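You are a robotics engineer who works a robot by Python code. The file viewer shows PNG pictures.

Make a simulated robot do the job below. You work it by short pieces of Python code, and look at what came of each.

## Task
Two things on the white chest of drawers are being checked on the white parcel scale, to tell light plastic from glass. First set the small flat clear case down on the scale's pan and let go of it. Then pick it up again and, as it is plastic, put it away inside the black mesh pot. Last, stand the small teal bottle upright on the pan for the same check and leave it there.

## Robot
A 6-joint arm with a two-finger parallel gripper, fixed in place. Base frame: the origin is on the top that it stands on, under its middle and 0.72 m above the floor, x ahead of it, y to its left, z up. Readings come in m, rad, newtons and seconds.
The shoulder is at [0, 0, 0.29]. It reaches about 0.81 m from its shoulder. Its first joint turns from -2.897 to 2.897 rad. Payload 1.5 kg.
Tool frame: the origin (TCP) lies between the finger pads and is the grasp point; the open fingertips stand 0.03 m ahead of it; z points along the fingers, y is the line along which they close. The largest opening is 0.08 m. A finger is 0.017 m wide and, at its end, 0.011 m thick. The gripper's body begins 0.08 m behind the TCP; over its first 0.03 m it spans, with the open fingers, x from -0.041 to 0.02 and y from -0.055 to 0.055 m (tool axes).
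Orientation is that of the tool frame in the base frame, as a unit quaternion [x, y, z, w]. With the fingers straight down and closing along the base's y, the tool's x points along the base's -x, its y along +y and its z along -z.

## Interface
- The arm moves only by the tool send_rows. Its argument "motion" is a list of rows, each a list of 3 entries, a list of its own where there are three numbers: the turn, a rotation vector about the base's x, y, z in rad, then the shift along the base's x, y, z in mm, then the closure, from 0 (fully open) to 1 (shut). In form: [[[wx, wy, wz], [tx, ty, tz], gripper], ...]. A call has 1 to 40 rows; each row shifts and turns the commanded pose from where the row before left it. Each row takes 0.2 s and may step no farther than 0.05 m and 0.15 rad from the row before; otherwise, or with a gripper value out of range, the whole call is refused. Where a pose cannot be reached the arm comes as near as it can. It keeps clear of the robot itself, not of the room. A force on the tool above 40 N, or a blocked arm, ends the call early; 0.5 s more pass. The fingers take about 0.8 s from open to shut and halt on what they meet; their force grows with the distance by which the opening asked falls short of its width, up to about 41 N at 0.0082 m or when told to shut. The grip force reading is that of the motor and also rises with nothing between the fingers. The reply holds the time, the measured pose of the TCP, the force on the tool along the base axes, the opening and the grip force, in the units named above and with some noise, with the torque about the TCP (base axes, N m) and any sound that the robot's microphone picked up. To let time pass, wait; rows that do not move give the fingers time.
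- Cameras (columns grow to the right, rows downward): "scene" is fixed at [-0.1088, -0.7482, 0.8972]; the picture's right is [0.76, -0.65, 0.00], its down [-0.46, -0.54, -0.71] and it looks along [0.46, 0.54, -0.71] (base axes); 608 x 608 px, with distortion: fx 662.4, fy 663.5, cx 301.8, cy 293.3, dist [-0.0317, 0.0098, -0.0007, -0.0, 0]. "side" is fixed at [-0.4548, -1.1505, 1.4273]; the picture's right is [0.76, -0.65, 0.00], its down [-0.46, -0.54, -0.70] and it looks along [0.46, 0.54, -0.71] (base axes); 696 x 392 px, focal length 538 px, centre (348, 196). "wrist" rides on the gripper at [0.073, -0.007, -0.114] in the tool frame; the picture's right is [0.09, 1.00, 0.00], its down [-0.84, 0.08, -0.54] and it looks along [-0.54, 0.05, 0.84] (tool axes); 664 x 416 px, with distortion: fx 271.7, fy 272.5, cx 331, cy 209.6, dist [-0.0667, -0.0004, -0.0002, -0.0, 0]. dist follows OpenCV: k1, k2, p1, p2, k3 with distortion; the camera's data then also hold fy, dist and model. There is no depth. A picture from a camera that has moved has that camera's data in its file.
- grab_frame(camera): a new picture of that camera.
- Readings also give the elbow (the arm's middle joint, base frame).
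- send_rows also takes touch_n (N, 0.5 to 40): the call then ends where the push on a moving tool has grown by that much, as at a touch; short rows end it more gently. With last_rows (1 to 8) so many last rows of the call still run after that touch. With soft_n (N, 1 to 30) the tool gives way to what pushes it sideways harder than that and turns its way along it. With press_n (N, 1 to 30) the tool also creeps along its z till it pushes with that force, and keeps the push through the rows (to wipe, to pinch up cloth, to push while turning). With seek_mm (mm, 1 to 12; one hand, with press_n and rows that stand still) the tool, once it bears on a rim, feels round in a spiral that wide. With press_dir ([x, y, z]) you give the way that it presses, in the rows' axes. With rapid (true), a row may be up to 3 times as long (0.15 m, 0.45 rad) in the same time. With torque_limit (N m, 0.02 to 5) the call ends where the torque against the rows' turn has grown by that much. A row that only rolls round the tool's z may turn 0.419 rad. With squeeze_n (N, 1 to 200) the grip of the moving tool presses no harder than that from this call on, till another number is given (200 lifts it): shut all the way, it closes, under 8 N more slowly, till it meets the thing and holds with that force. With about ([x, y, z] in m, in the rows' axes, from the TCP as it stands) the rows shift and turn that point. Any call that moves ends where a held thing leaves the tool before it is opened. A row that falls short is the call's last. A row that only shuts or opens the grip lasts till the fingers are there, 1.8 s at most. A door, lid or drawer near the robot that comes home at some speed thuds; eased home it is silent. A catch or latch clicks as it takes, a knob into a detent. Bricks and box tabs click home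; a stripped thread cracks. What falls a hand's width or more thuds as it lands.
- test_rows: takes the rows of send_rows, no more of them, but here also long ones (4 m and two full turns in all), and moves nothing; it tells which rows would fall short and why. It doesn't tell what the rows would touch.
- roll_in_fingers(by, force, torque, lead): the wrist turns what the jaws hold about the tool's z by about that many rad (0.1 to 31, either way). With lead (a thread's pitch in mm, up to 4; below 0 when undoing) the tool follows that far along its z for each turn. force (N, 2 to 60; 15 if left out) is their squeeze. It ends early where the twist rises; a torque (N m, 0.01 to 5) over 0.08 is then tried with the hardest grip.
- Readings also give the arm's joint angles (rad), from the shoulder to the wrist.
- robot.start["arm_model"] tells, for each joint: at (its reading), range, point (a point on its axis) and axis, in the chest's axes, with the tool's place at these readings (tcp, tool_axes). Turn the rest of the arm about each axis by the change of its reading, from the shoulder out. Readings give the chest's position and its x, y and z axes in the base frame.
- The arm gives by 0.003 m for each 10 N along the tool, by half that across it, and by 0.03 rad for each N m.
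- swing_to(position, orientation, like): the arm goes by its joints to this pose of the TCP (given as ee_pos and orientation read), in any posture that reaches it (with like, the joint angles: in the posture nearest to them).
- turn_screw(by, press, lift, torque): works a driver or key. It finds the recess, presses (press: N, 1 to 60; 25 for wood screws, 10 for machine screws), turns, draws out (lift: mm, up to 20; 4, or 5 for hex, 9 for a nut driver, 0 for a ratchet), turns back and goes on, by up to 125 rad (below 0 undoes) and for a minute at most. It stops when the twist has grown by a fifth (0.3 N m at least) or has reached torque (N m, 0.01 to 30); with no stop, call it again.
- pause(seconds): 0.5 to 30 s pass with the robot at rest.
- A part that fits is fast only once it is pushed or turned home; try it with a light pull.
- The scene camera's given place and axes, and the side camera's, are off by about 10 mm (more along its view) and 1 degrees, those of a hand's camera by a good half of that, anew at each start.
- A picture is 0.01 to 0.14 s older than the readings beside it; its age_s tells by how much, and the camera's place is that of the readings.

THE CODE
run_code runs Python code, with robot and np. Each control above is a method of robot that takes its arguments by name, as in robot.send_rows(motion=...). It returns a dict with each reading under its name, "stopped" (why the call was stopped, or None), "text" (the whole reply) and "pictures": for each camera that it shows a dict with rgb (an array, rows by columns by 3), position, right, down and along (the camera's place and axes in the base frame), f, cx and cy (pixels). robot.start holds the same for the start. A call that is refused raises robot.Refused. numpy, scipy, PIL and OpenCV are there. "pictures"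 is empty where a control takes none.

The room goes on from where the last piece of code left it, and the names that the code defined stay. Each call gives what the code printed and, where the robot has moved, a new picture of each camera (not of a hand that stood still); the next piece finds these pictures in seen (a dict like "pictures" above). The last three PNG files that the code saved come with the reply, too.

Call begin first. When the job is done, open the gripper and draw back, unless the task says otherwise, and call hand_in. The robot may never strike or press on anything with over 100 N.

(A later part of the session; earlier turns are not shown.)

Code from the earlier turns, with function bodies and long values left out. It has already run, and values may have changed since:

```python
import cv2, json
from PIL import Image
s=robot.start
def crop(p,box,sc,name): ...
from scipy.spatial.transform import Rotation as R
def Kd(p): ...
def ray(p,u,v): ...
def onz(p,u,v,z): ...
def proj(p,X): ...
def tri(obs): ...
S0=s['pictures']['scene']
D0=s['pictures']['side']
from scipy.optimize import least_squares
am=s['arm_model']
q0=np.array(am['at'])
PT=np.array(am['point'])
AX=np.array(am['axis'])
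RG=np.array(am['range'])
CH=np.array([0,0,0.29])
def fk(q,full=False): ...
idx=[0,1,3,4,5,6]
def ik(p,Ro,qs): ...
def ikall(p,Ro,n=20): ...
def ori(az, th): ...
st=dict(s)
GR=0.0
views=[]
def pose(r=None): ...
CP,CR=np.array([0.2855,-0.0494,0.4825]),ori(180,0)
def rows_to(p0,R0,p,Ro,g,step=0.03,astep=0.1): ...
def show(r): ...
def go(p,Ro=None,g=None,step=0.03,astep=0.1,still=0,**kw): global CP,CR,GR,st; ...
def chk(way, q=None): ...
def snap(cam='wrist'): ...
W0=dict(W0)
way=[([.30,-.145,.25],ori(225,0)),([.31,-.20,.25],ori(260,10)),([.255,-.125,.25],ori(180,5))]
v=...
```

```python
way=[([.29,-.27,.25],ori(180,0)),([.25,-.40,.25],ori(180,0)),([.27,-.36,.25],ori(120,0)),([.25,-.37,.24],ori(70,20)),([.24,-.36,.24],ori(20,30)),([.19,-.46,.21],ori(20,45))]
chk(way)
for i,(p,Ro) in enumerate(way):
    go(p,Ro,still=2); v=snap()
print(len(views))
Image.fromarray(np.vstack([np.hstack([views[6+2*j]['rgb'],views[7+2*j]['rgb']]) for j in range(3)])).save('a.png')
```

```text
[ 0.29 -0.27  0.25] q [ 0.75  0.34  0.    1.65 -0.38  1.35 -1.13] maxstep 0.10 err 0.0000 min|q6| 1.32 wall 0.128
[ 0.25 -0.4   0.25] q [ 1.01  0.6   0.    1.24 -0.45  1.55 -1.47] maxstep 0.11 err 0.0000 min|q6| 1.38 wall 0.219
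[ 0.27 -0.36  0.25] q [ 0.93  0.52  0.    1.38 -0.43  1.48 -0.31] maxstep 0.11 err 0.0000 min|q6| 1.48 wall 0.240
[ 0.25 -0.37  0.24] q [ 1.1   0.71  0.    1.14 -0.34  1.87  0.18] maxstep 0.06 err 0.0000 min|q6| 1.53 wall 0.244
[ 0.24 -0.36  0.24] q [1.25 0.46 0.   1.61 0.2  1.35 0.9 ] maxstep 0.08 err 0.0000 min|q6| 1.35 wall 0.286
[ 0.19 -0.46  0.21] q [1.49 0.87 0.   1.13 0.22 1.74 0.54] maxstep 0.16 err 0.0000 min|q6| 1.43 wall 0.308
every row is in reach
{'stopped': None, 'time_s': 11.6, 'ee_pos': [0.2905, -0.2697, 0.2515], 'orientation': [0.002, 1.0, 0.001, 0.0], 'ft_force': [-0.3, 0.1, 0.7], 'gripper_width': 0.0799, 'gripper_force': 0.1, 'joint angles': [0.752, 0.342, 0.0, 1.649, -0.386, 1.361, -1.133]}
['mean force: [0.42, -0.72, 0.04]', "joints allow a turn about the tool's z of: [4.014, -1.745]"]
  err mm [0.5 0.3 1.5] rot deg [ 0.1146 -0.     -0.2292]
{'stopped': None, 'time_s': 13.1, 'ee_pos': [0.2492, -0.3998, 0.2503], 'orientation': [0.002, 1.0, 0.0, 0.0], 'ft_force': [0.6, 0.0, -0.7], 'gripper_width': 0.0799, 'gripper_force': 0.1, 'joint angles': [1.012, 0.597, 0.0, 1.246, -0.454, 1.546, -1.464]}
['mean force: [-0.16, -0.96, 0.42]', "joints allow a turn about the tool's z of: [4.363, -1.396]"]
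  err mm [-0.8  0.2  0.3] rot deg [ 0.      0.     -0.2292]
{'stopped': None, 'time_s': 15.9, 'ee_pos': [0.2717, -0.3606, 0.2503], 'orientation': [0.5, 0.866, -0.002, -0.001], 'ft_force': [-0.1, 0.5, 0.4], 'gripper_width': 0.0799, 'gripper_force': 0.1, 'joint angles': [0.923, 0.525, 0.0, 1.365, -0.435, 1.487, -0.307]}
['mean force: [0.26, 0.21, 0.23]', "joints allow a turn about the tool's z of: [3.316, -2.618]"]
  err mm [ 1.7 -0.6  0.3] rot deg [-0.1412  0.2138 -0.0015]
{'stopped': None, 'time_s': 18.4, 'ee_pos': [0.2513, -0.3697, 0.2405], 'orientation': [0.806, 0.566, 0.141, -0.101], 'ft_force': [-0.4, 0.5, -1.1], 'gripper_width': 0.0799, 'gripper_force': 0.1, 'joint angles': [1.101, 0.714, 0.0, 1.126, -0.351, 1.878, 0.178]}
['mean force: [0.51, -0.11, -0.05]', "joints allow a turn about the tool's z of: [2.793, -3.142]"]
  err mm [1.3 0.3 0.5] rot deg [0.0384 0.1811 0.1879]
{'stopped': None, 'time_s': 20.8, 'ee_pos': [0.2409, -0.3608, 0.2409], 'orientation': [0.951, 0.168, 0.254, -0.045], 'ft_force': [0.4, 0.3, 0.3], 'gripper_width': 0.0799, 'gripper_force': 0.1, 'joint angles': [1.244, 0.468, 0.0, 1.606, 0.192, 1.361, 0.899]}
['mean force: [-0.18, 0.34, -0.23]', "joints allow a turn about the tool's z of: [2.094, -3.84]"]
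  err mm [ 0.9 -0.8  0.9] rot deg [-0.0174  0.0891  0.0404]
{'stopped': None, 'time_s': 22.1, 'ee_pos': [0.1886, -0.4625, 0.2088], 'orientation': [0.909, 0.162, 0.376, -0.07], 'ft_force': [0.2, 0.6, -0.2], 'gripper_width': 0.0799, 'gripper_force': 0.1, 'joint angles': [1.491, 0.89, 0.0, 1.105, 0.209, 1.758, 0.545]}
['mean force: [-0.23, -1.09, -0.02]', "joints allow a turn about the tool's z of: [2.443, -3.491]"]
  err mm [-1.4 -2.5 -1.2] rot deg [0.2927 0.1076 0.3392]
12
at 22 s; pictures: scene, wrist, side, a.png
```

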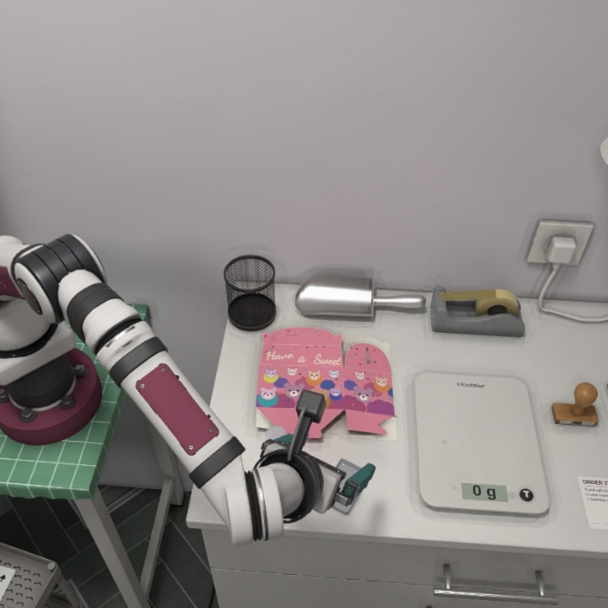

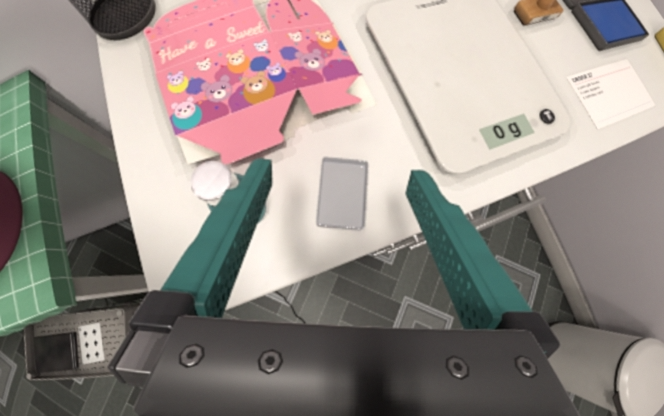

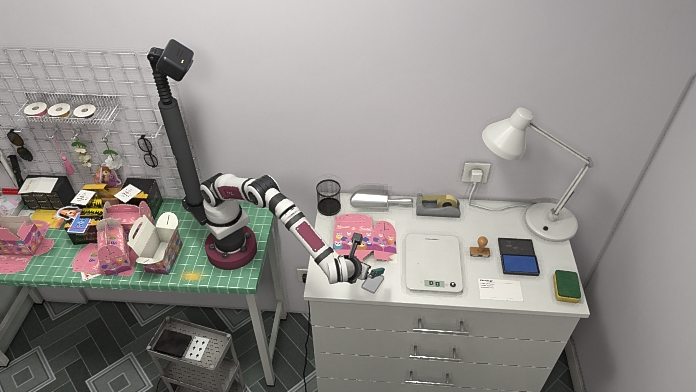

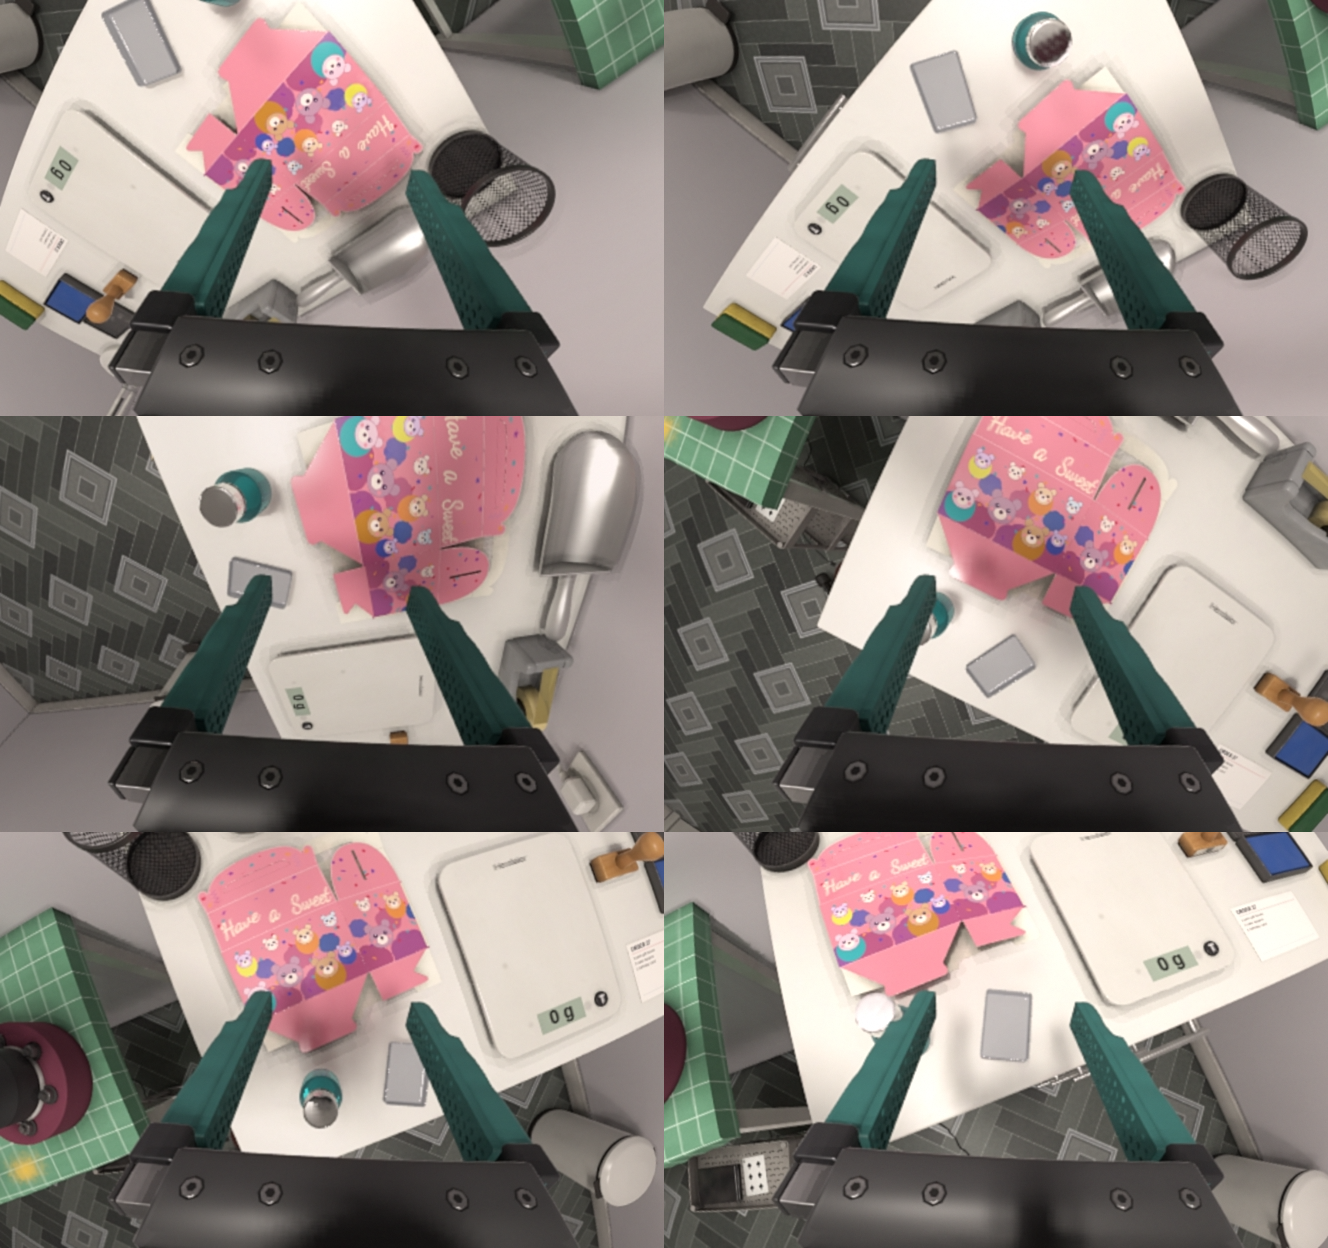

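```python
def rect(p,z,x0,x1,y0,y1,res):
    xs=np.arange(x0,x1,res);ys=np.arange(y1,y0,-res);X,Y=np.meshgrid(xs,ys)
    P=np.stack([X.ravel(),Y.ravel(),np.full(X.size,z)],1)-p['position']
    d=P@p['along'];x=P@p['right']/d;y=P@p['down']/d;K,dd=Kd(p);r2=x*x+y*y
    k=1+dd[0]*r2+dd[1]*r2*r2
    u=K[0,0]*(x*k+2*dd[2]*x*y+dd[3]*(r2+2*x*x))+K[0,2];v=K[1,1]*(y*k+dd[2]*(r2+2*y*y)+2*dd[3]*x*y)+K[1,2]
    bad=(d<=0)|(r2>3.5);u[bad]=-1;v[bad]=-1
    u=u.reshape(X.shape).astype('f4');v=v.reshape(X.shape).astype('f4')
    return cv2.remap(p['rgb'],u,v,cv2.INTER_CUBIC),u,v
allv=views+[S0]
box=(0.15,0.62,-0.68,-0.12,0.0006)
RS=[rect(p,0.088,*box) for p in allv]
ref=10
# template matching of corners from reference views into all the others
tracks=[]
for ref in (10,6,9):
    g0=cv2.cvtColor(RS[ref][0],cv2.COLOR_RGB2GRAY)
    im=RS[ref][0].astype(int); mask=((im[...,0]-im[...,1])>45).astype('u1'); mask=cv2.morphologyEx(mask,cv2.MORPH_CLOSE,np.ones((55,55),'u1')); mask=cv2.erode(mask,np.ones((15,15),'u1'))
    if ref==10:
        for X in [(0.399,-0.618),(0.355,-0.575),(0.372,-0.59),(0.485,-0.45)]:
            cv2.circle(mask,(int((X[0]-box[0])/box[4]),int((box[3]-X[1])/box[4])),25,1,-1)
    pts=cv2.goodFeaturesToTrack(g0,60,0.03,20,mask=mask,blockSize=9)[:,0].astype(int)
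    h=16;sr=32
    for x,y in pts:
        if min(x,y)<h+sr or x>g0.shape[1]-h-sr-1 or y>g0.shape[0]-h-sr-1: continue
        T=RS[ref][0][y-h:y+h+1,x-h:x+h+1];tr=[]
        for j,(im,U,V) in enumerate(RS):
            m=cv2.matchTemplate(im[y-h-sr:y+h+sr+1,x-h-sr:x+h+sr+1],T,cv2.TM_CCOEFF_NORMED)
            _,mx,_,(a,b)=cv2.minMaxLoc(m)
            if mx>0.85 and 0<a<2*sr and 0<b<2*sr:
                da=0.5*(m[b,a-1]-m[b,a+1])/(m[b,a-1]-2*m[b,a]+m[b,a+1]);db=0.5*(m[b-1,a]-m[b+1,a])/(m[b-1,a]-2*m[b,a]+m[b+1,a])
                xx,yy=x+a-sr+da,y+b-sr+db
                tr.append((j,float(cv2.getRectSubPix(U,(1,1),(xx,yy))[0,0]),float(cv2.getRectSubPix(V,(1,1),(xx,yy))[0,0])))
        if len(tr)>=5: tracks.append(tr)
print(len(tracks),np.bincount([o[0] for t in tracks for o in t]))
# camera in tool frame as given
for p in views[:12]: print(p['Rt'].T@(p['position']-p['tcp']), p['Rt'].T@p['along'])
```

```text
138 [127 128 115  41  56 111 105 100 117 128 131 130 123]
[ 0.0739 -0.0073 -0.1158] [-0.5409  0.0499  0.8397]
[ 0.073  -0.0077 -0.1155] [-0.5405  0.0497  0.8398]
[ 0.0726 -0.0084 -0.1152] [-0.5411  0.0486  0.8396]
[ 0.073  -0.0046 -0.116 ] [-0.5386  0.049   0.8411]
[ 0.0723 -0.0061 -0.1149] [-0.5398  0.0503  0.8403]
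[ 0.074  -0.0075 -0.1148] [-0.5393  0.05    0.8407]
[ 0.0739 -0.0082 -0.1157] [-0.5386  0.0486  0.8412]
[ 0.0728 -0.007  -0.116 ] [-0.5389  0.0523  0.8407]
[ 0.0729 -0.0077 -0.1156] [-0.54    0.0524  0.84  ]
[ 0.0712 -0.0081 -0.1151] [-0.5415  0.0524  0.8391]
[ 0.0744 -0.0064 -0.1149] [-0.5395  0.0483  0.8406]
[ 0.0752 -0.0066 -0.1137] [-0.5402  0.049   0.8401]
at 22 s; pictures: none, as the robot has not moved
```

```python
def corr(p,x):
    M=np.stack([p['right'],p['down'],p['along']],1)
    U,_,Vt=np.linalg.svd(M);M=U@Vt
    q=dict(p);q['position']=p['position']+M@x[:3];M2=M@R.from_rotvec(x[3:6]).as_matrix()
    q['right'],q['down'],q['along']=M2.T;return q
obs=[(i,j,u,v) for i,t in enumerate(tracks) for j,u,v in t];obs=np.array(obs);I=obs[:,0].astype(int);J=obs[:,1].astype(int)
X0=np.array([tri([(allv[j],u,v) for j,u,v in t])[0] for t in tracks])
NV=12
def res(x):
    X=x[12+6*NV:].reshape(-1,3);out=np.zeros((len(obs),2))
    for j in range(13):
        c=corr(allv[j],x[:6]+x[12+6*j:18+6*j]) if j<12 else corr(allv[j],x[6:12])
        m=J==j;out[m]=proj(c,X[I[m]])-obs[m,2:]
    return np.r_[out.ravel()/0.4,x[:3]/.006,x[3:6]/.01,x[6:9]/.01,x[9:12]/.017,(x[12:12+6*NV].reshape(-1,6)/np.array([sg]*3+[sa]*3)).ravel()]
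for sg,sa in [(1e-5,1e-5),(0.0006,0.0015)]:
    r=least_squares(res,np.r_[np.zeros(12+6*NV),X0.ravel()],loss='soft_l1',max_nfev=15,x_scale=0.001)
    x=r.x;print(x[:6],x[6:12],'rms px',np.sqrt(np.mean((r.fun[:2*len(obs)]*.4)**2)))
    X=x[12+6*NV:].reshape(-1,3);print(np.percentile(X[:,2],[5,25,50,75,95]))
print(x[12:12+6*NV].reshape(-1,6)*1000)
XW=x[:6].copy();XS=x[6:12].copy();XV=x[12:12+6*NV].reshape(-1,6)
print(X[X[:,1]<-0.44])
```

```text
[-0.0048  0.0013  0.0037 -0.0014  0.0004  0.0003] [ 0.005   0.0003 -0.0002 -0.0003  0.005  -0.0011] rms px 1.1692565063103508
[0.0844 0.0901 0.0912 0.093  0.0956]
[-0.0024  0.0006  0.0027 -0.0049 -0.0058  0.0013] [ 0.0053  0.0003 -0.0005 -0.0002  0.004  -0.0048] rms px 0.9628254254245189
[0.0837 0.0898 0.0923 0.0925 0.0937]
[[ 1.8542 -0.2528 -0.256  -0.1393  0.7521 -0.1999]
 [ 2.6066  0.0279 -0.5143 -0.4035  0.6248  0.1278]
 [ 2.2027 -1.348  -1.1566  0.1038  0.8349 -0.5287]
 [-0.5897  1.2147  0.8196 -0.7168 -0.5136  0.4308]
 [-1.7441  2.5499  2.0128 -1.0652 -0.8501  0.4045]
 [ 1.5085 -0.5625 -1.3547 -0.6095 -0.1334  0.206 ]
 [ 2.0916 -0.5343  0.8839 -0.2129  1.1465  0.0559]
 [-0.0288  0.9674  1.0563 -0.9799 -0.457   0.4031]
 [ 0.2506 -1.9426 -0.5878 -0.1484 -0.0073 -0.1175]
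 [-1.6979 -2.0019 -0.0708  0.4568 -1.2213  0.561 ]
 [-5.0736  1.184   1.2644 -0.7158 -1.8095 -0.9602]
 [-4.0093  1.2319 -0.137   0.1933 -3.6499  0.7547]]
[[ 0.3637 -0.5768  0.0897]
 [ 0.3779 -0.5937  0.0901]
 [ 0.4779 -0.4466  0.0879]
 [ 0.3955 -0.6026  0.0892]
 [ 0.354  -0.5606  0.0896]]
at 22 s; pictures: none, as the robot has not moved
```

```python
e=(r.fun[:2*len(obs)]*.4).reshape(-1,2);en=np.linalg.norm(e,axis=1)
print(np.percentile(en,[25,50,75,90,95,99]));print([round(np.median(en[J==j]),2) for j in range(13)])
keep=en<1.0
obs=obs[keep];I=obs[:,0].astype(int);J=obs[:,1].astype(int)
Mc=np.mean([p['Rt'].T@np.stack([p['right'],p['down'],p['along']],1) for p in views],0);U,_,Vt=np.linalg.svd(Mc);Mc=U@Vt
tc=np.mean([p['Rt'].T@(p['position']-p['tcp']) for p in views],0)
def fromtcp(p):
    q=dict(p);q['position']=p['tcp']+p['Rt']@tc;q['right'],q['down'],q['along']=(p['Rt']@Mc).T;return q
def res2(x,vv):
    X=x[16+6*NV:].reshape(-1,3);out=np.zeros((len(obs),2))
    for j in range(13):
        c=corr(vv[j],x[:6]+x[16+6*j:22+6*j]) if j<12 else corr(vv[j],x[6:12])
        if j<12: c['f']=c['f']*(1+x[12]);c['fy']=c['fy']*(1+x[12]);c['cx']+=x[13]*270;c['cy']+=x[14]*270;c['dist']=c['dist']+np.array([x[15],0,0,0,0])
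        m=J==j;out[m]=proj(c,X[I[m]])-obs[m,2:]
    return np.r_[out.ravel()/0.3,x[:3]/.006,x[3:6]/.01,x[6:9]/.01,x[9:12]/.017,x[12:16]/si,(x[16:16+6*NV].reshape(-1,6)/np.array([sg]*3+[sa]*3)).ravel(),(X-X0).ravel()/0.1]
for name,vv in [('given',allv),('tcp',[fromtcp(p) for p in views[:12]]+[S0])]:
  for si in (1e-5,0.01):
    sg,sa=0.001,0.003
    r=least_squares(res2,np.r_[np.zeros(16+6*NV),X0.ravel()],args=(vv,),max_nfev=10,x_scale=0.001)
    x=r.x;X=x[16+6*NV:].reshape(-1,3)
    print(name,si,x[:6],x[6:12],x[12:16],'rms px %.3f'%np.sqrt(np.mean((r.fun[:2*len(obs)]*.3)**2)),'pose rms',np.sqrt((x[16:16+6*NV].reshape(-1,6)**2).mean(0))*1000,'z',np.median(X[:,2]))
```

```text
[0.097  0.1753 0.2932 0.5183 0.8917 2.6386]
[np.float64(0.16), np.float64(0.16), np.float64(0.13), np.float64(0.23), np.float64(0.23), np.float64(0.13), np.float64(0.1), np.float64(0.16), np.float64(0.17), np.float64(0.15), np.float64(0.15), np.float64(0.27), np.float64(0.31)]
given 1e-05 [-0.0036  0.002  -0.0024 -0.0086 -0.0119  0.0091] [ 0.0048 -0.0051 -0.0014 -0.0038  0.0061 -0.006 ] [ 0. -0. -0. -0.] rms px 0.105 pose rms [0.5989 0.4731 0.5685 1.3733 1.2567 1.0334] z 0.0997010600978179
given 0.01 [-0.0042  0.0015 -0.0019 -0.0072 -0.0127  0.0094] [ 0.0048 -0.0051 -0.0046 -0.0035  0.0062 -0.0055] [-0.0023 -0.0034 -0.0038 -0.0008] rms px 0.103 pose rms [0.5837 0.4456 0.5118 0.9501 1.2281 1.0368] z 0.09926291616683001
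tcp 1e-05 [-0.0034  0.0007  0.002  -0.009  -0.0134  0.0125] [ 0.0037 -0.0026  0.0016 -0.004   0.0082 -0.0029] [ 0. -0. -0. -0.] rms px 0.105 pose rms [0.3459 0.625  0.3841 1.3267 0.8005 0.9692] z 0.09482450560133343
tcp 0.01 [-0.004   0.0003  0.0021 -0.0087 -0.0141  0.0128] [ 0.0037 -0.0029 -0.0018 -0.0039  0.0083 -0.0022] [-0.0016 -0.0032 -0.0026 -0.0012] rms px 0.102 pose rms [0.3251 0.5834 0.3189 1.2286 0.5423 1.0857] z 0.09453223664679802
at 22 s; pictures: none, as the robot has not moved
```

```python
si=1e-5;vv=[fromtcp(p) for p in views[:12]]+[S0]
r=least_squares(res2,np.r_[np.zeros(16+6*NV),X0.ravel()],args=(vv,),max_nfev=12,x_scale=0.001);x=r.x
XW=x[:6].copy();XS=x[6:12].copy();XV=x[16:16+6*NV].reshape(-1,6);XP=x[16+6*NV:].reshape(-1,3)
print(XW,XS);print(XP[XP[:,1]<-0.44]);print(np.percentile(XP[:,2],[5,25,50,75,95]))
CV=[corr(vv[j],XW+XV[j]) for j in range(12)];SC=corr(S0,XS)
def W(p): return corr(fromtcp(p),XW)
c=W(views[11])
for y in (-.04,.04):
    for xx in (.0085,-.0085): print(xx,y,proj(c,c['tcp']+c['Rt']@np.array([xx,y,.03])),proj(views[11],c['tcp']+c['Rt']@np.array([xx,y,.03])))
crop(views[11],(232,130,452,260),6,'a.png')
crop(views[7],(220,0,440,140),6,'b.png')
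crop(views[10],(270,190,450,320),6,'c.png')
```

```text
[-0.0034  0.0007  0.002  -0.009  -0.0134  0.0125] [ 0.0037 -0.0026  0.0016 -0.004   0.0082 -0.0029]
[[ 0.3577 -0.5763  0.0957]
 [ 0.3713 -0.5927  0.0964]
 [ 0.4707 -0.4496  0.0955]
 [ 0.3884 -0.6014  0.0957]
 [ 0.3482 -0.5598  0.0962]]
[0.0859 0.0934 0.0948 0.0949 0.095 ]
0.0085 -0.04 [[271.9657 158.8624]] [[262.6087 166.3181]]
-0.0085 -0.04 [[273.126  185.2702]] [[263.765  192.1571]]
0.0085 0.04 [[410.6108 168.8936]] [[399.638  177.9214]]
-0.0085 0.04 [[404.2297 194.2316]] [[393.4855 202.5571]]
at 22 s; pictures: a.png, b.png, c.png
```

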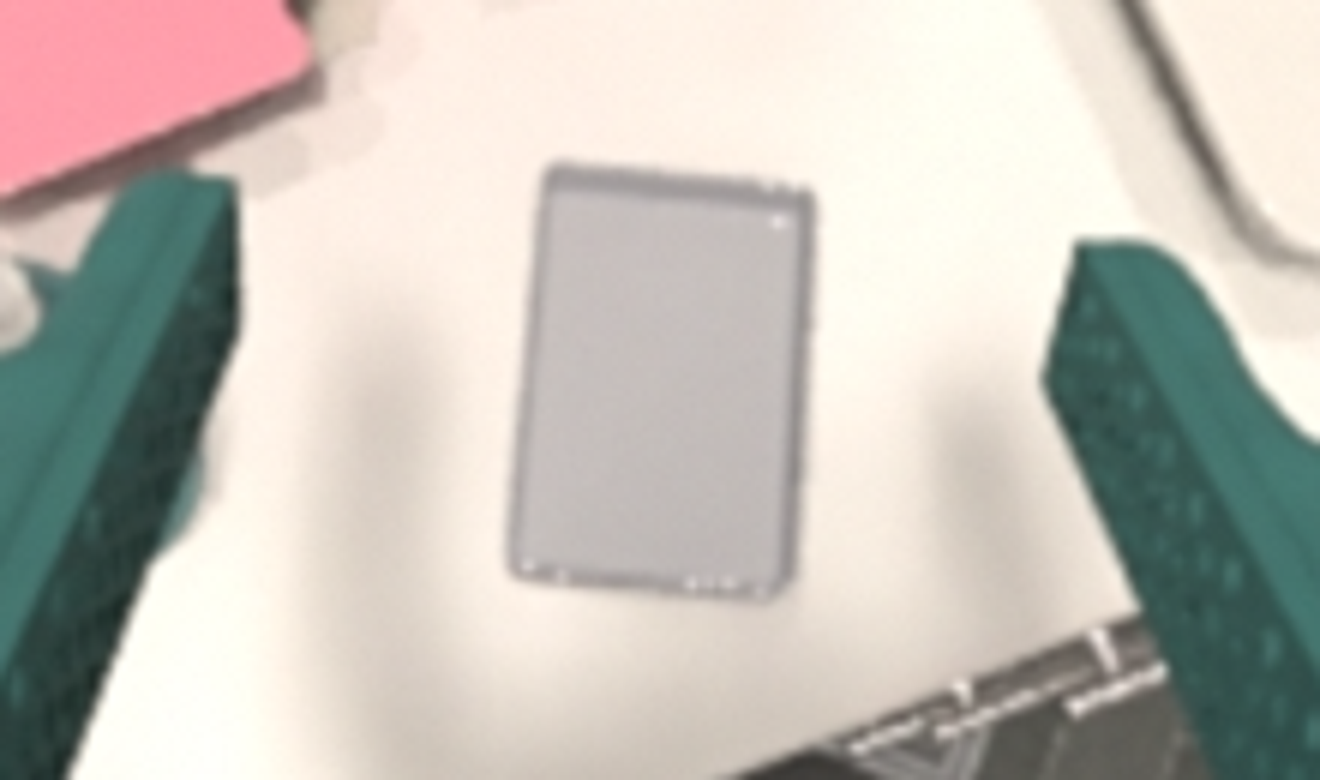

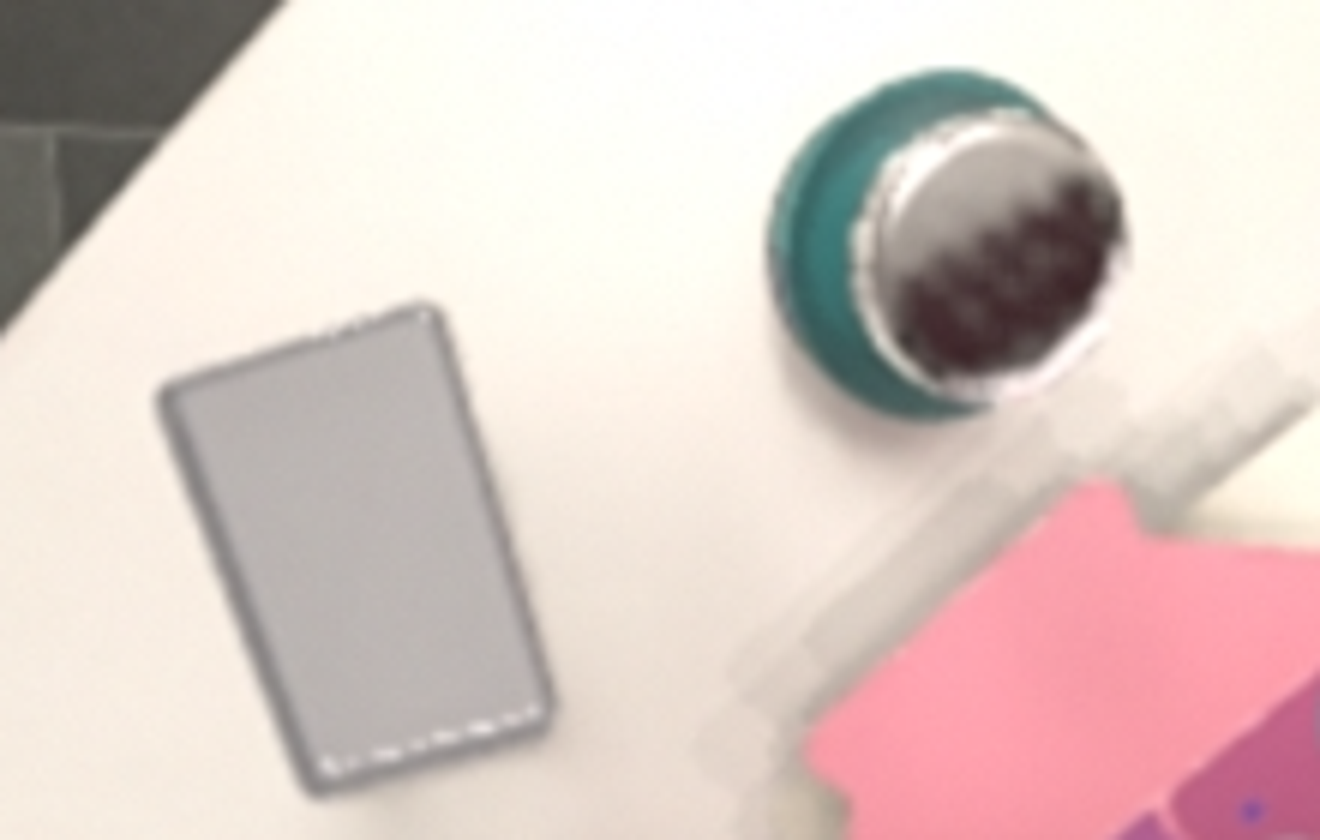

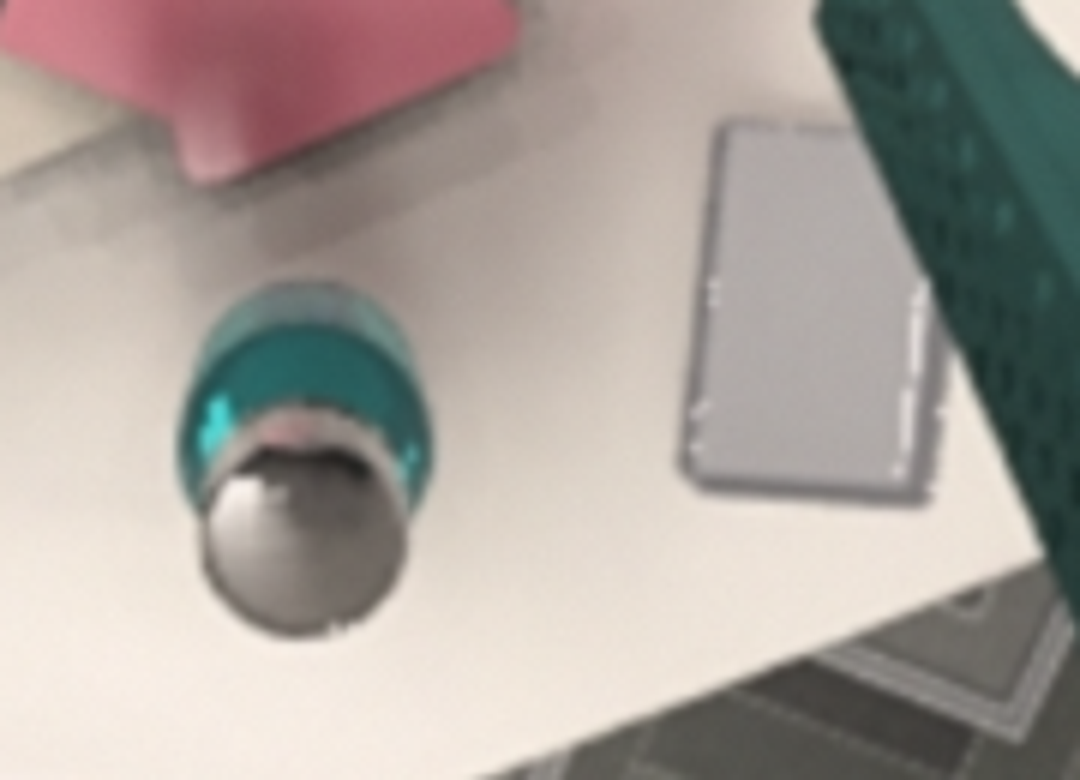

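```python
def px(x0,y0,sc,u,v): return x0+u/sc-0.5,y0+v/sc-0.5
# table corner front-left, card corners
print('corner',tri([(CV[9],153,210),(CV[10],251,335)][:1]+[(SC,187,521)]))
print('cap top',tri([(CV[7],*px(220,0,6,1002,252)),(CV[10],*px(270,190,6,305,542)),(SC,*px(200,240,4,307,778)),(CV[8],218,91)]))
# case: rectified views
ims=[]
for j in (6,7,9,10,11):
    ims.append(rect(CV[j],0.085,0.16,0.28,-0.50,-0.40,0.00025)[0][:400,:480])
ims.append(rect(SC,0.085,0.16,0.28,-0.50,-0.40,0.00025)[0][:400,:480])
Image.fromarray(np.vstack([np.hstack(ims[:3]),np.hstack(ims[3:])])).save('a.png')
# table edge lines
ims=[rect(CV[j],0.08,0.0,0.6,-0.8,0.0,0.001)[0][:800,:600] for j in (7,10,11)]+[rect(SC,0.08,0.0,0.6,-0.8,0.0,0.001)[0][:800,:600]]
Image.fromarray(np.hstack([(ims[0]//2+ims[3]//2),(ims[2]//2+ims[3]//2)])).save('b.png')
```

```text
corner (array([ 0.0427, -0.3565,  0.0771]), [np.float64(0.9), np.float64(0.9)])
cap top (array([ 0.1795, -0.3753,  0.167 ]), [np.float64(0.8), np.float64(0.3), np.float64(1.0), np.float64(0.4)])
at 22 s; pictures: a.png, b.png
```

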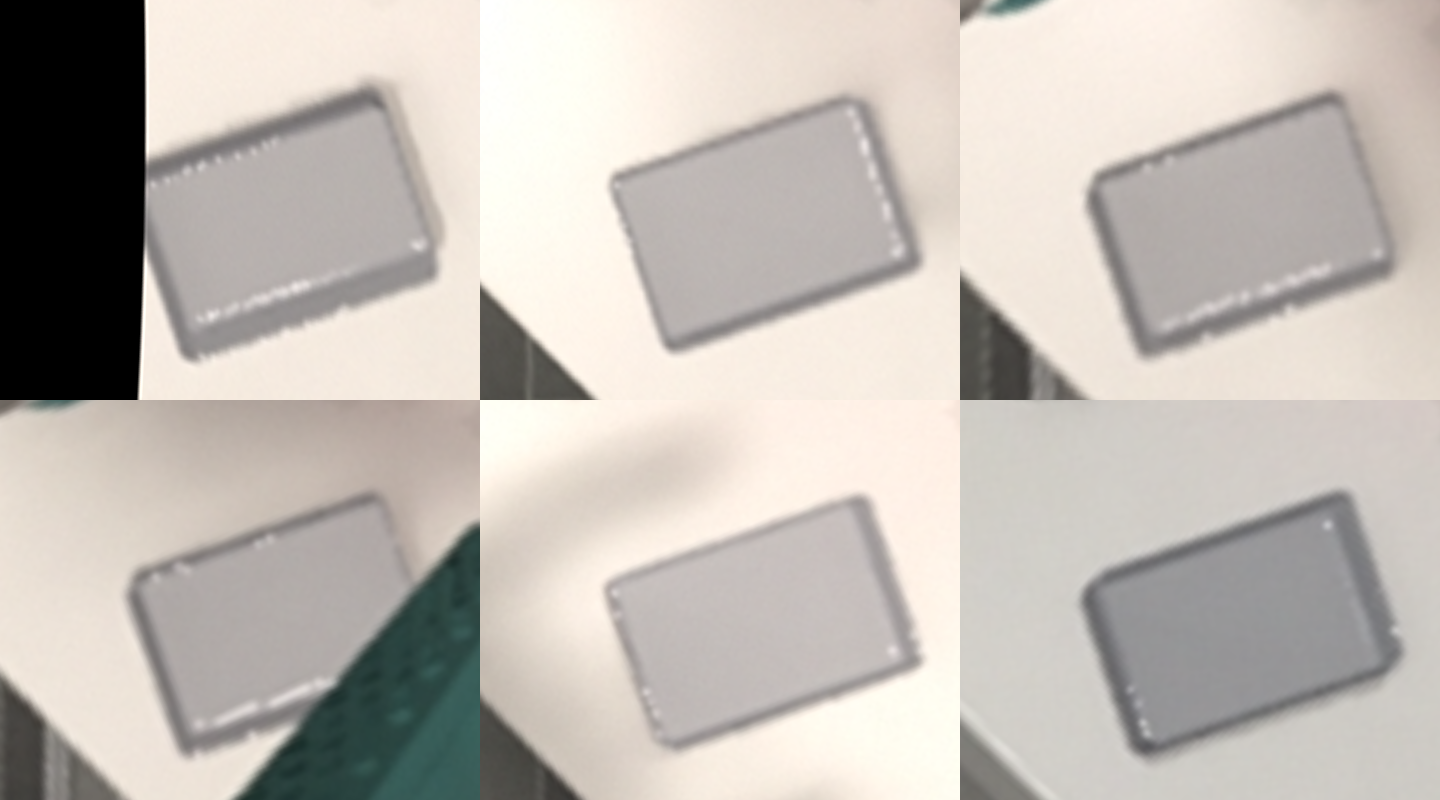

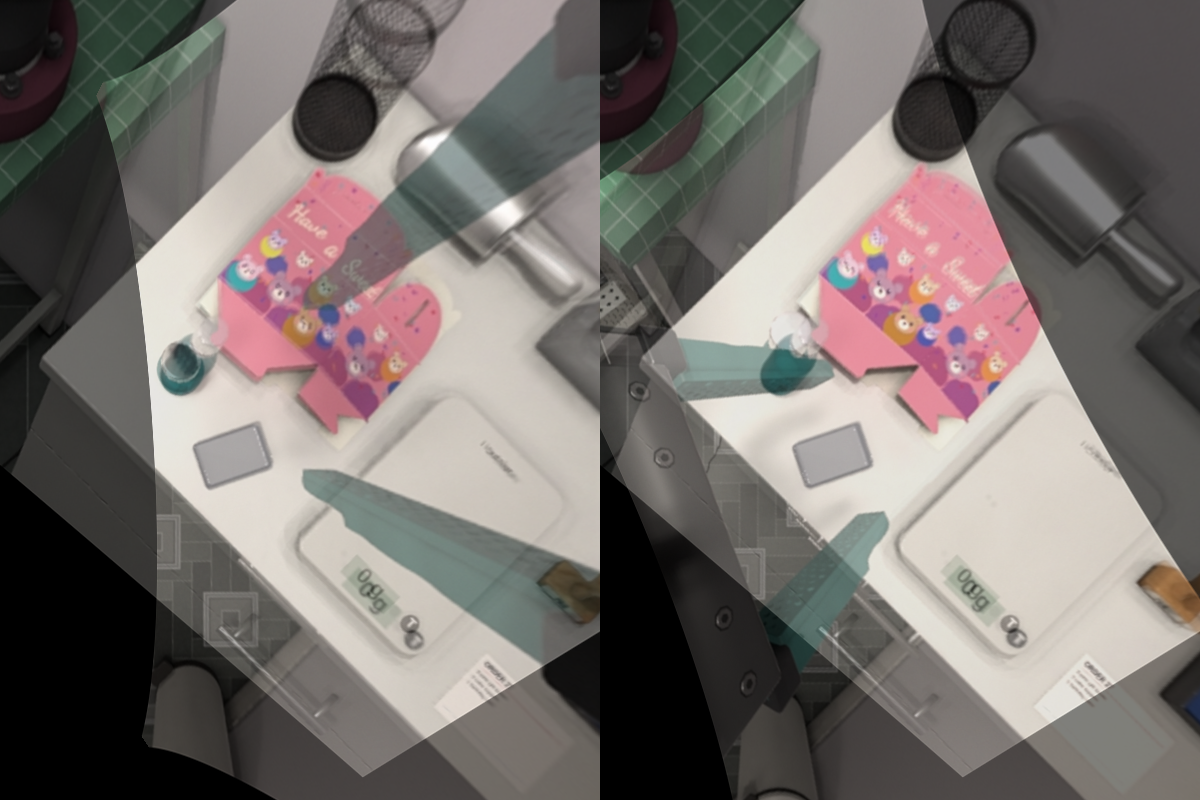

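```python
ims=[]
for zz in (0.175,0.18):
    row=[]
    for c in (CV[3],CV[5],CV[6],CV[7],SC):
        im=rect(c,zz,0.275,0.385,-0.175,-0.065,0.0004)[0][:275,:275].copy()
        for k in range(0,275,25): im[k,::3]=(255,0,0);im[::3,k]=(255,0,0)
        row.append(im)
    ims.append(np.hstack(row))
row=[]
for c in (CV[3],CV[5],CV[6],CV[7],SC):
    im=rect(c,0.084,0.275,0.385,-0.175,-0.065,0.0004)[0][:275,:275].copy()
    im=(255*(im/255.)**0.6).astype('u1')
    for k in range(0,275,25): im[k,::3]=(255,0,0);im[::3,k]=(255,0,0)
    row.append(im)
ims.append(np.hstack(row))
Image.fromarray(np.vstack(ims)).save('a.png')
```

```text
at 22 s; pictures: a.png
```

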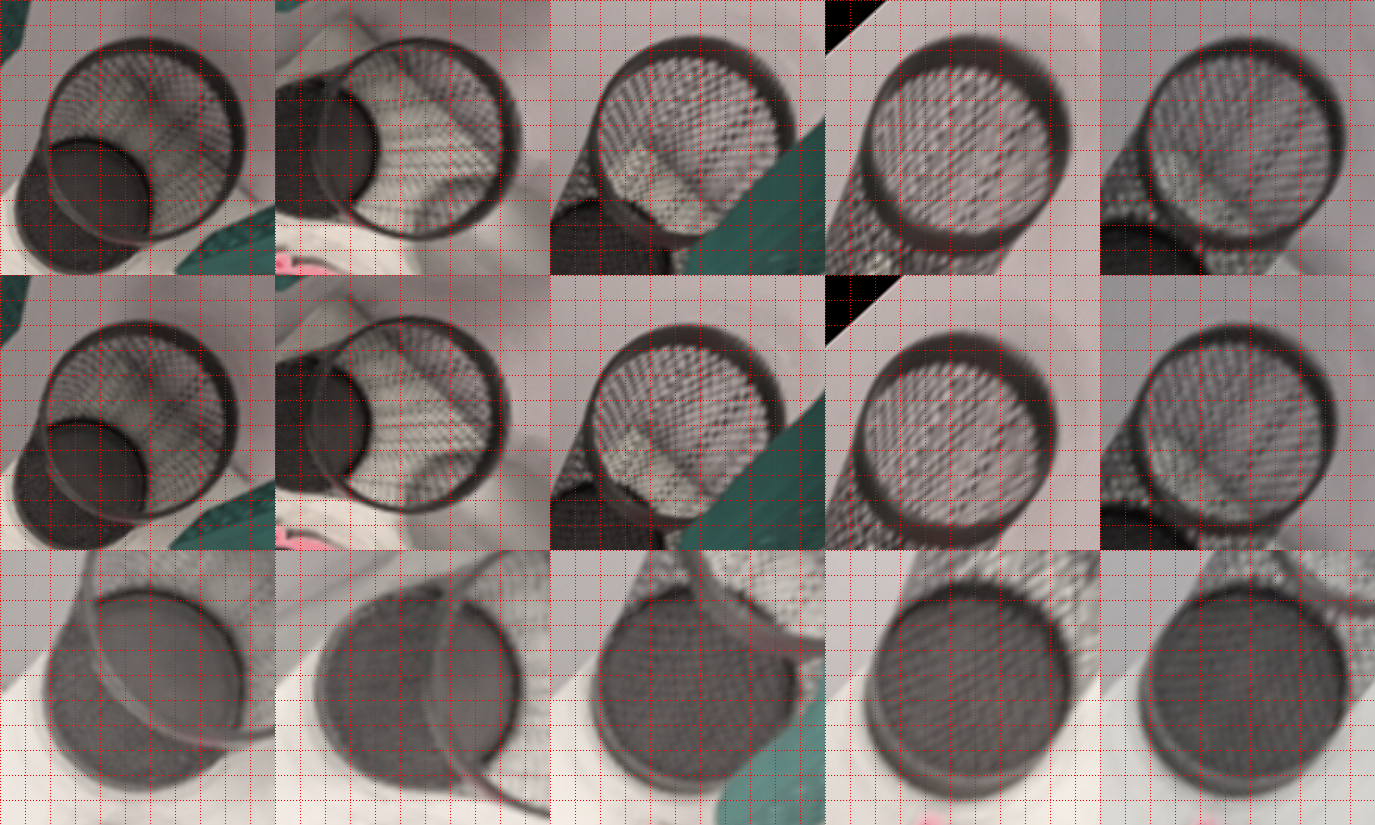

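```python
c=W(views[10])
def toolplane(c,xx,y0,y1,z0,z1,res):
    ys=np.arange(y0,y1,res);zs=np.arange(z1,z0,-res);Y,Z=np.meshgrid(ys,zs)
    P=np.stack([np.full(Y.size,xx),Y.ravel(),Z.ravel()],1)@c['Rt'].T+c['tcp']
    uv=proj(c,P).astype('f4')
    return cv2.remap(c['rgb'],uv[:,0].reshape(Y.shape),uv[:,1].reshape(Y.shape),cv2.INTER_CUBIC)
im=toolplane(W(views[11]),0.0085,-0.08,0.08,-0.08,0.04,0.00015)
for k in range(0,17): im[::4,min(int(k*0.01/0.00015),im.shape[1]-1)]=(255,0,0)
for k in range(0,12): im[int(k*0.01/0.00015),::4]=(255,0,0)
Image.fromarray(im).save('a.png')
crop(S0,(110,0,240,140),7,'b.png')
```

```text
at 22 s; pictures: a.png, b.png
```

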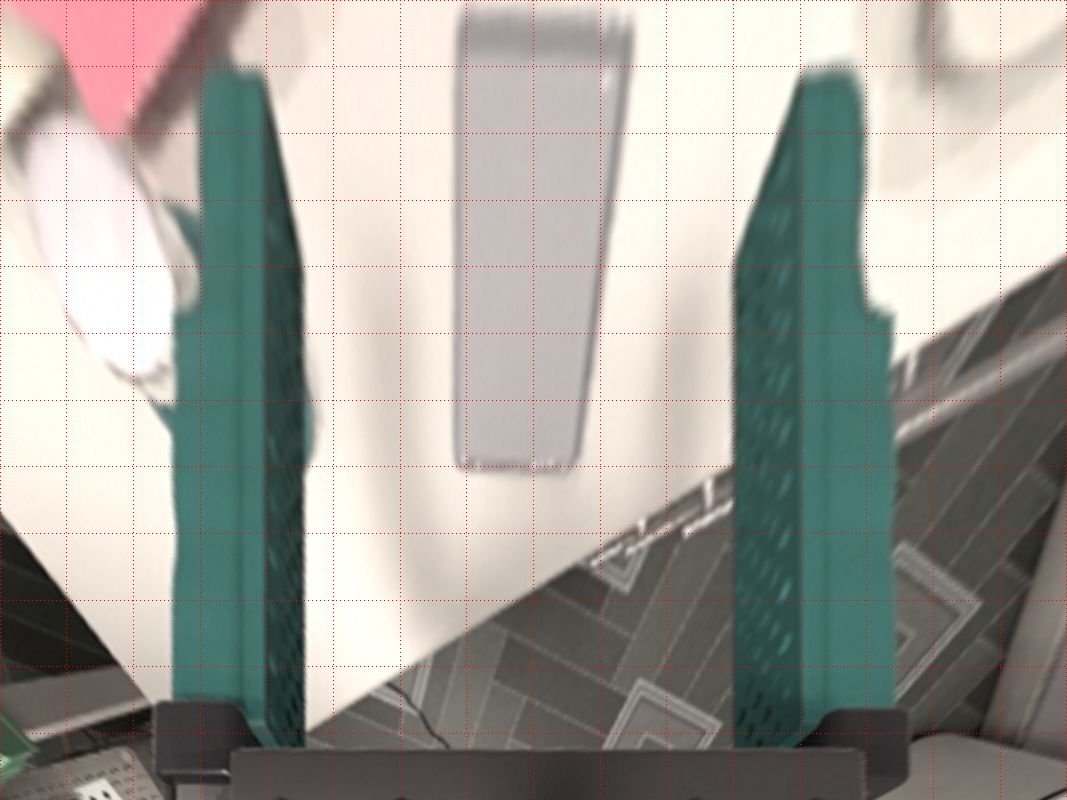

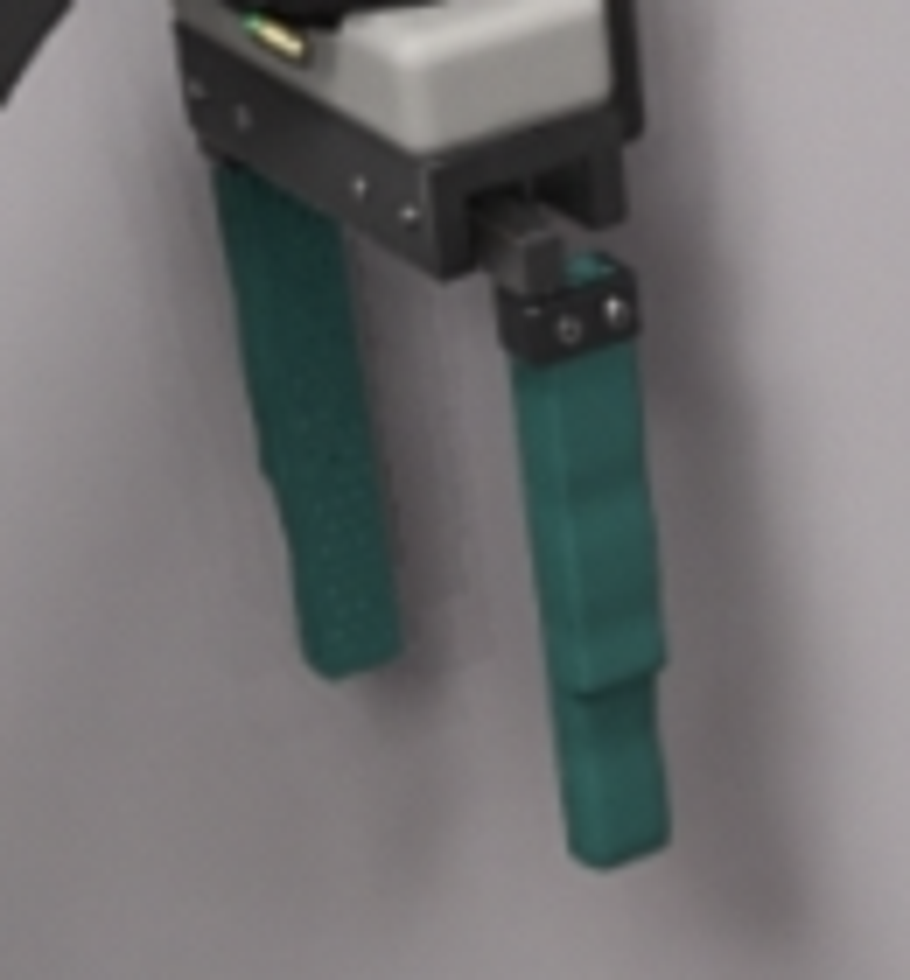

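```python
def tcp_for(G,Ro): return np.array(G)-0.03*Ro[:,2]+0.0085*Ro[:,0]
def corner(r=None):
    p,Ro=pose(r);return p+0.03*Ro[:,2]-0.0085*Ro[:,0]
def avec(az): return np.array([np.cos(np.radians(az)),np.sin(np.radians(az)),0])
R1=ori(18.6,48);G1=np.array([0.2315,-0.4558,0.08])-0.002*avec(18.6)
way=[(tcp_for(G1+[0,0,.05],R1),R1),(tcp_for(G1+[0,0,.022],R1),R1)]
chk(way+[(tcp_for(G1,R1),R1)])
go(*way[0],g=0.18);go(*way[1],step=0.01,still=2);print(corner())
v=snap();c=W(v)
crop(v,(232,100,452,240),6,'a.png')
im=rect(c,0.088,0.16,0.28,-0.50,-0.40,0.00025)[0][:400,:480];Image.fromarray(im).resize((960,800)).save('b.png')
```

```text
[ 0.2139 -0.4617  0.1564] q [1.46 0.98 0.   1.16 0.36 1.6  0.53] maxstep 0.09 err 0.0000 min|q6| 1.60 wall 0.380
[ 0.2139 -0.4617  0.1284] q [1.46 1.03 0.   1.16 0.39 1.56 0.51] maxstep 0.05 err 0.0000 min|q6| 1.56 wall 0.387
[ 0.2139 -0.4617  0.1064] q [1.46 1.08 0.   1.15 0.41 1.52 0.49] maxstep 0.05 err 0.0000 min|q6| 1.52 wall 0.390
every row is in reach
{'stopped': None, 'time_s': 22.9, 'ee_pos': [0.2146, -0.461, 0.1575], 'orientation': [0.901, 0.148, 0.401, -0.067], 'ft_force': [-1.2, 0.0, -0.7], 'gripper_width': 0.066, 'gripper_force': 0.2, 'joint angles': [1.463, 0.984, 0.0, 1.152, 0.36, 1.611, 0.529]}
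["joints allow a turn about the tool's z of: [2.443, -3.491]"]
  err mm [0.7349 0.7348 1.1094] rot deg [0.1118 0.0343 0.1085]
{'stopped': None, 'time_s': 24.0, 'ee_pos': [0.2135, -0.4631, 0.1276], 'orientation': [0.901, 0.148, 0.402, -0.066], 'ft_force': [0.1, 0.8, -0.6], 'gripper_width': 0.066, 'gripper_force': 0.0, 'joint angles': [1.464, 1.04, 0.0, 1.15, 0.389, 1.562, 0.508]}
['mean force: [0.07, 0.03, -0.15]', "joints allow a turn about the tool's z of: [2.443, -3.491]"]
  err mm [-0.3651 -1.3652 -0.7906] rot deg [ 0.0253 -0.0859  0.0549]
[ 0.2293 -0.4578  0.1012]
at 24 s; pictures: scene, wrist, side, a.png, b.png
```

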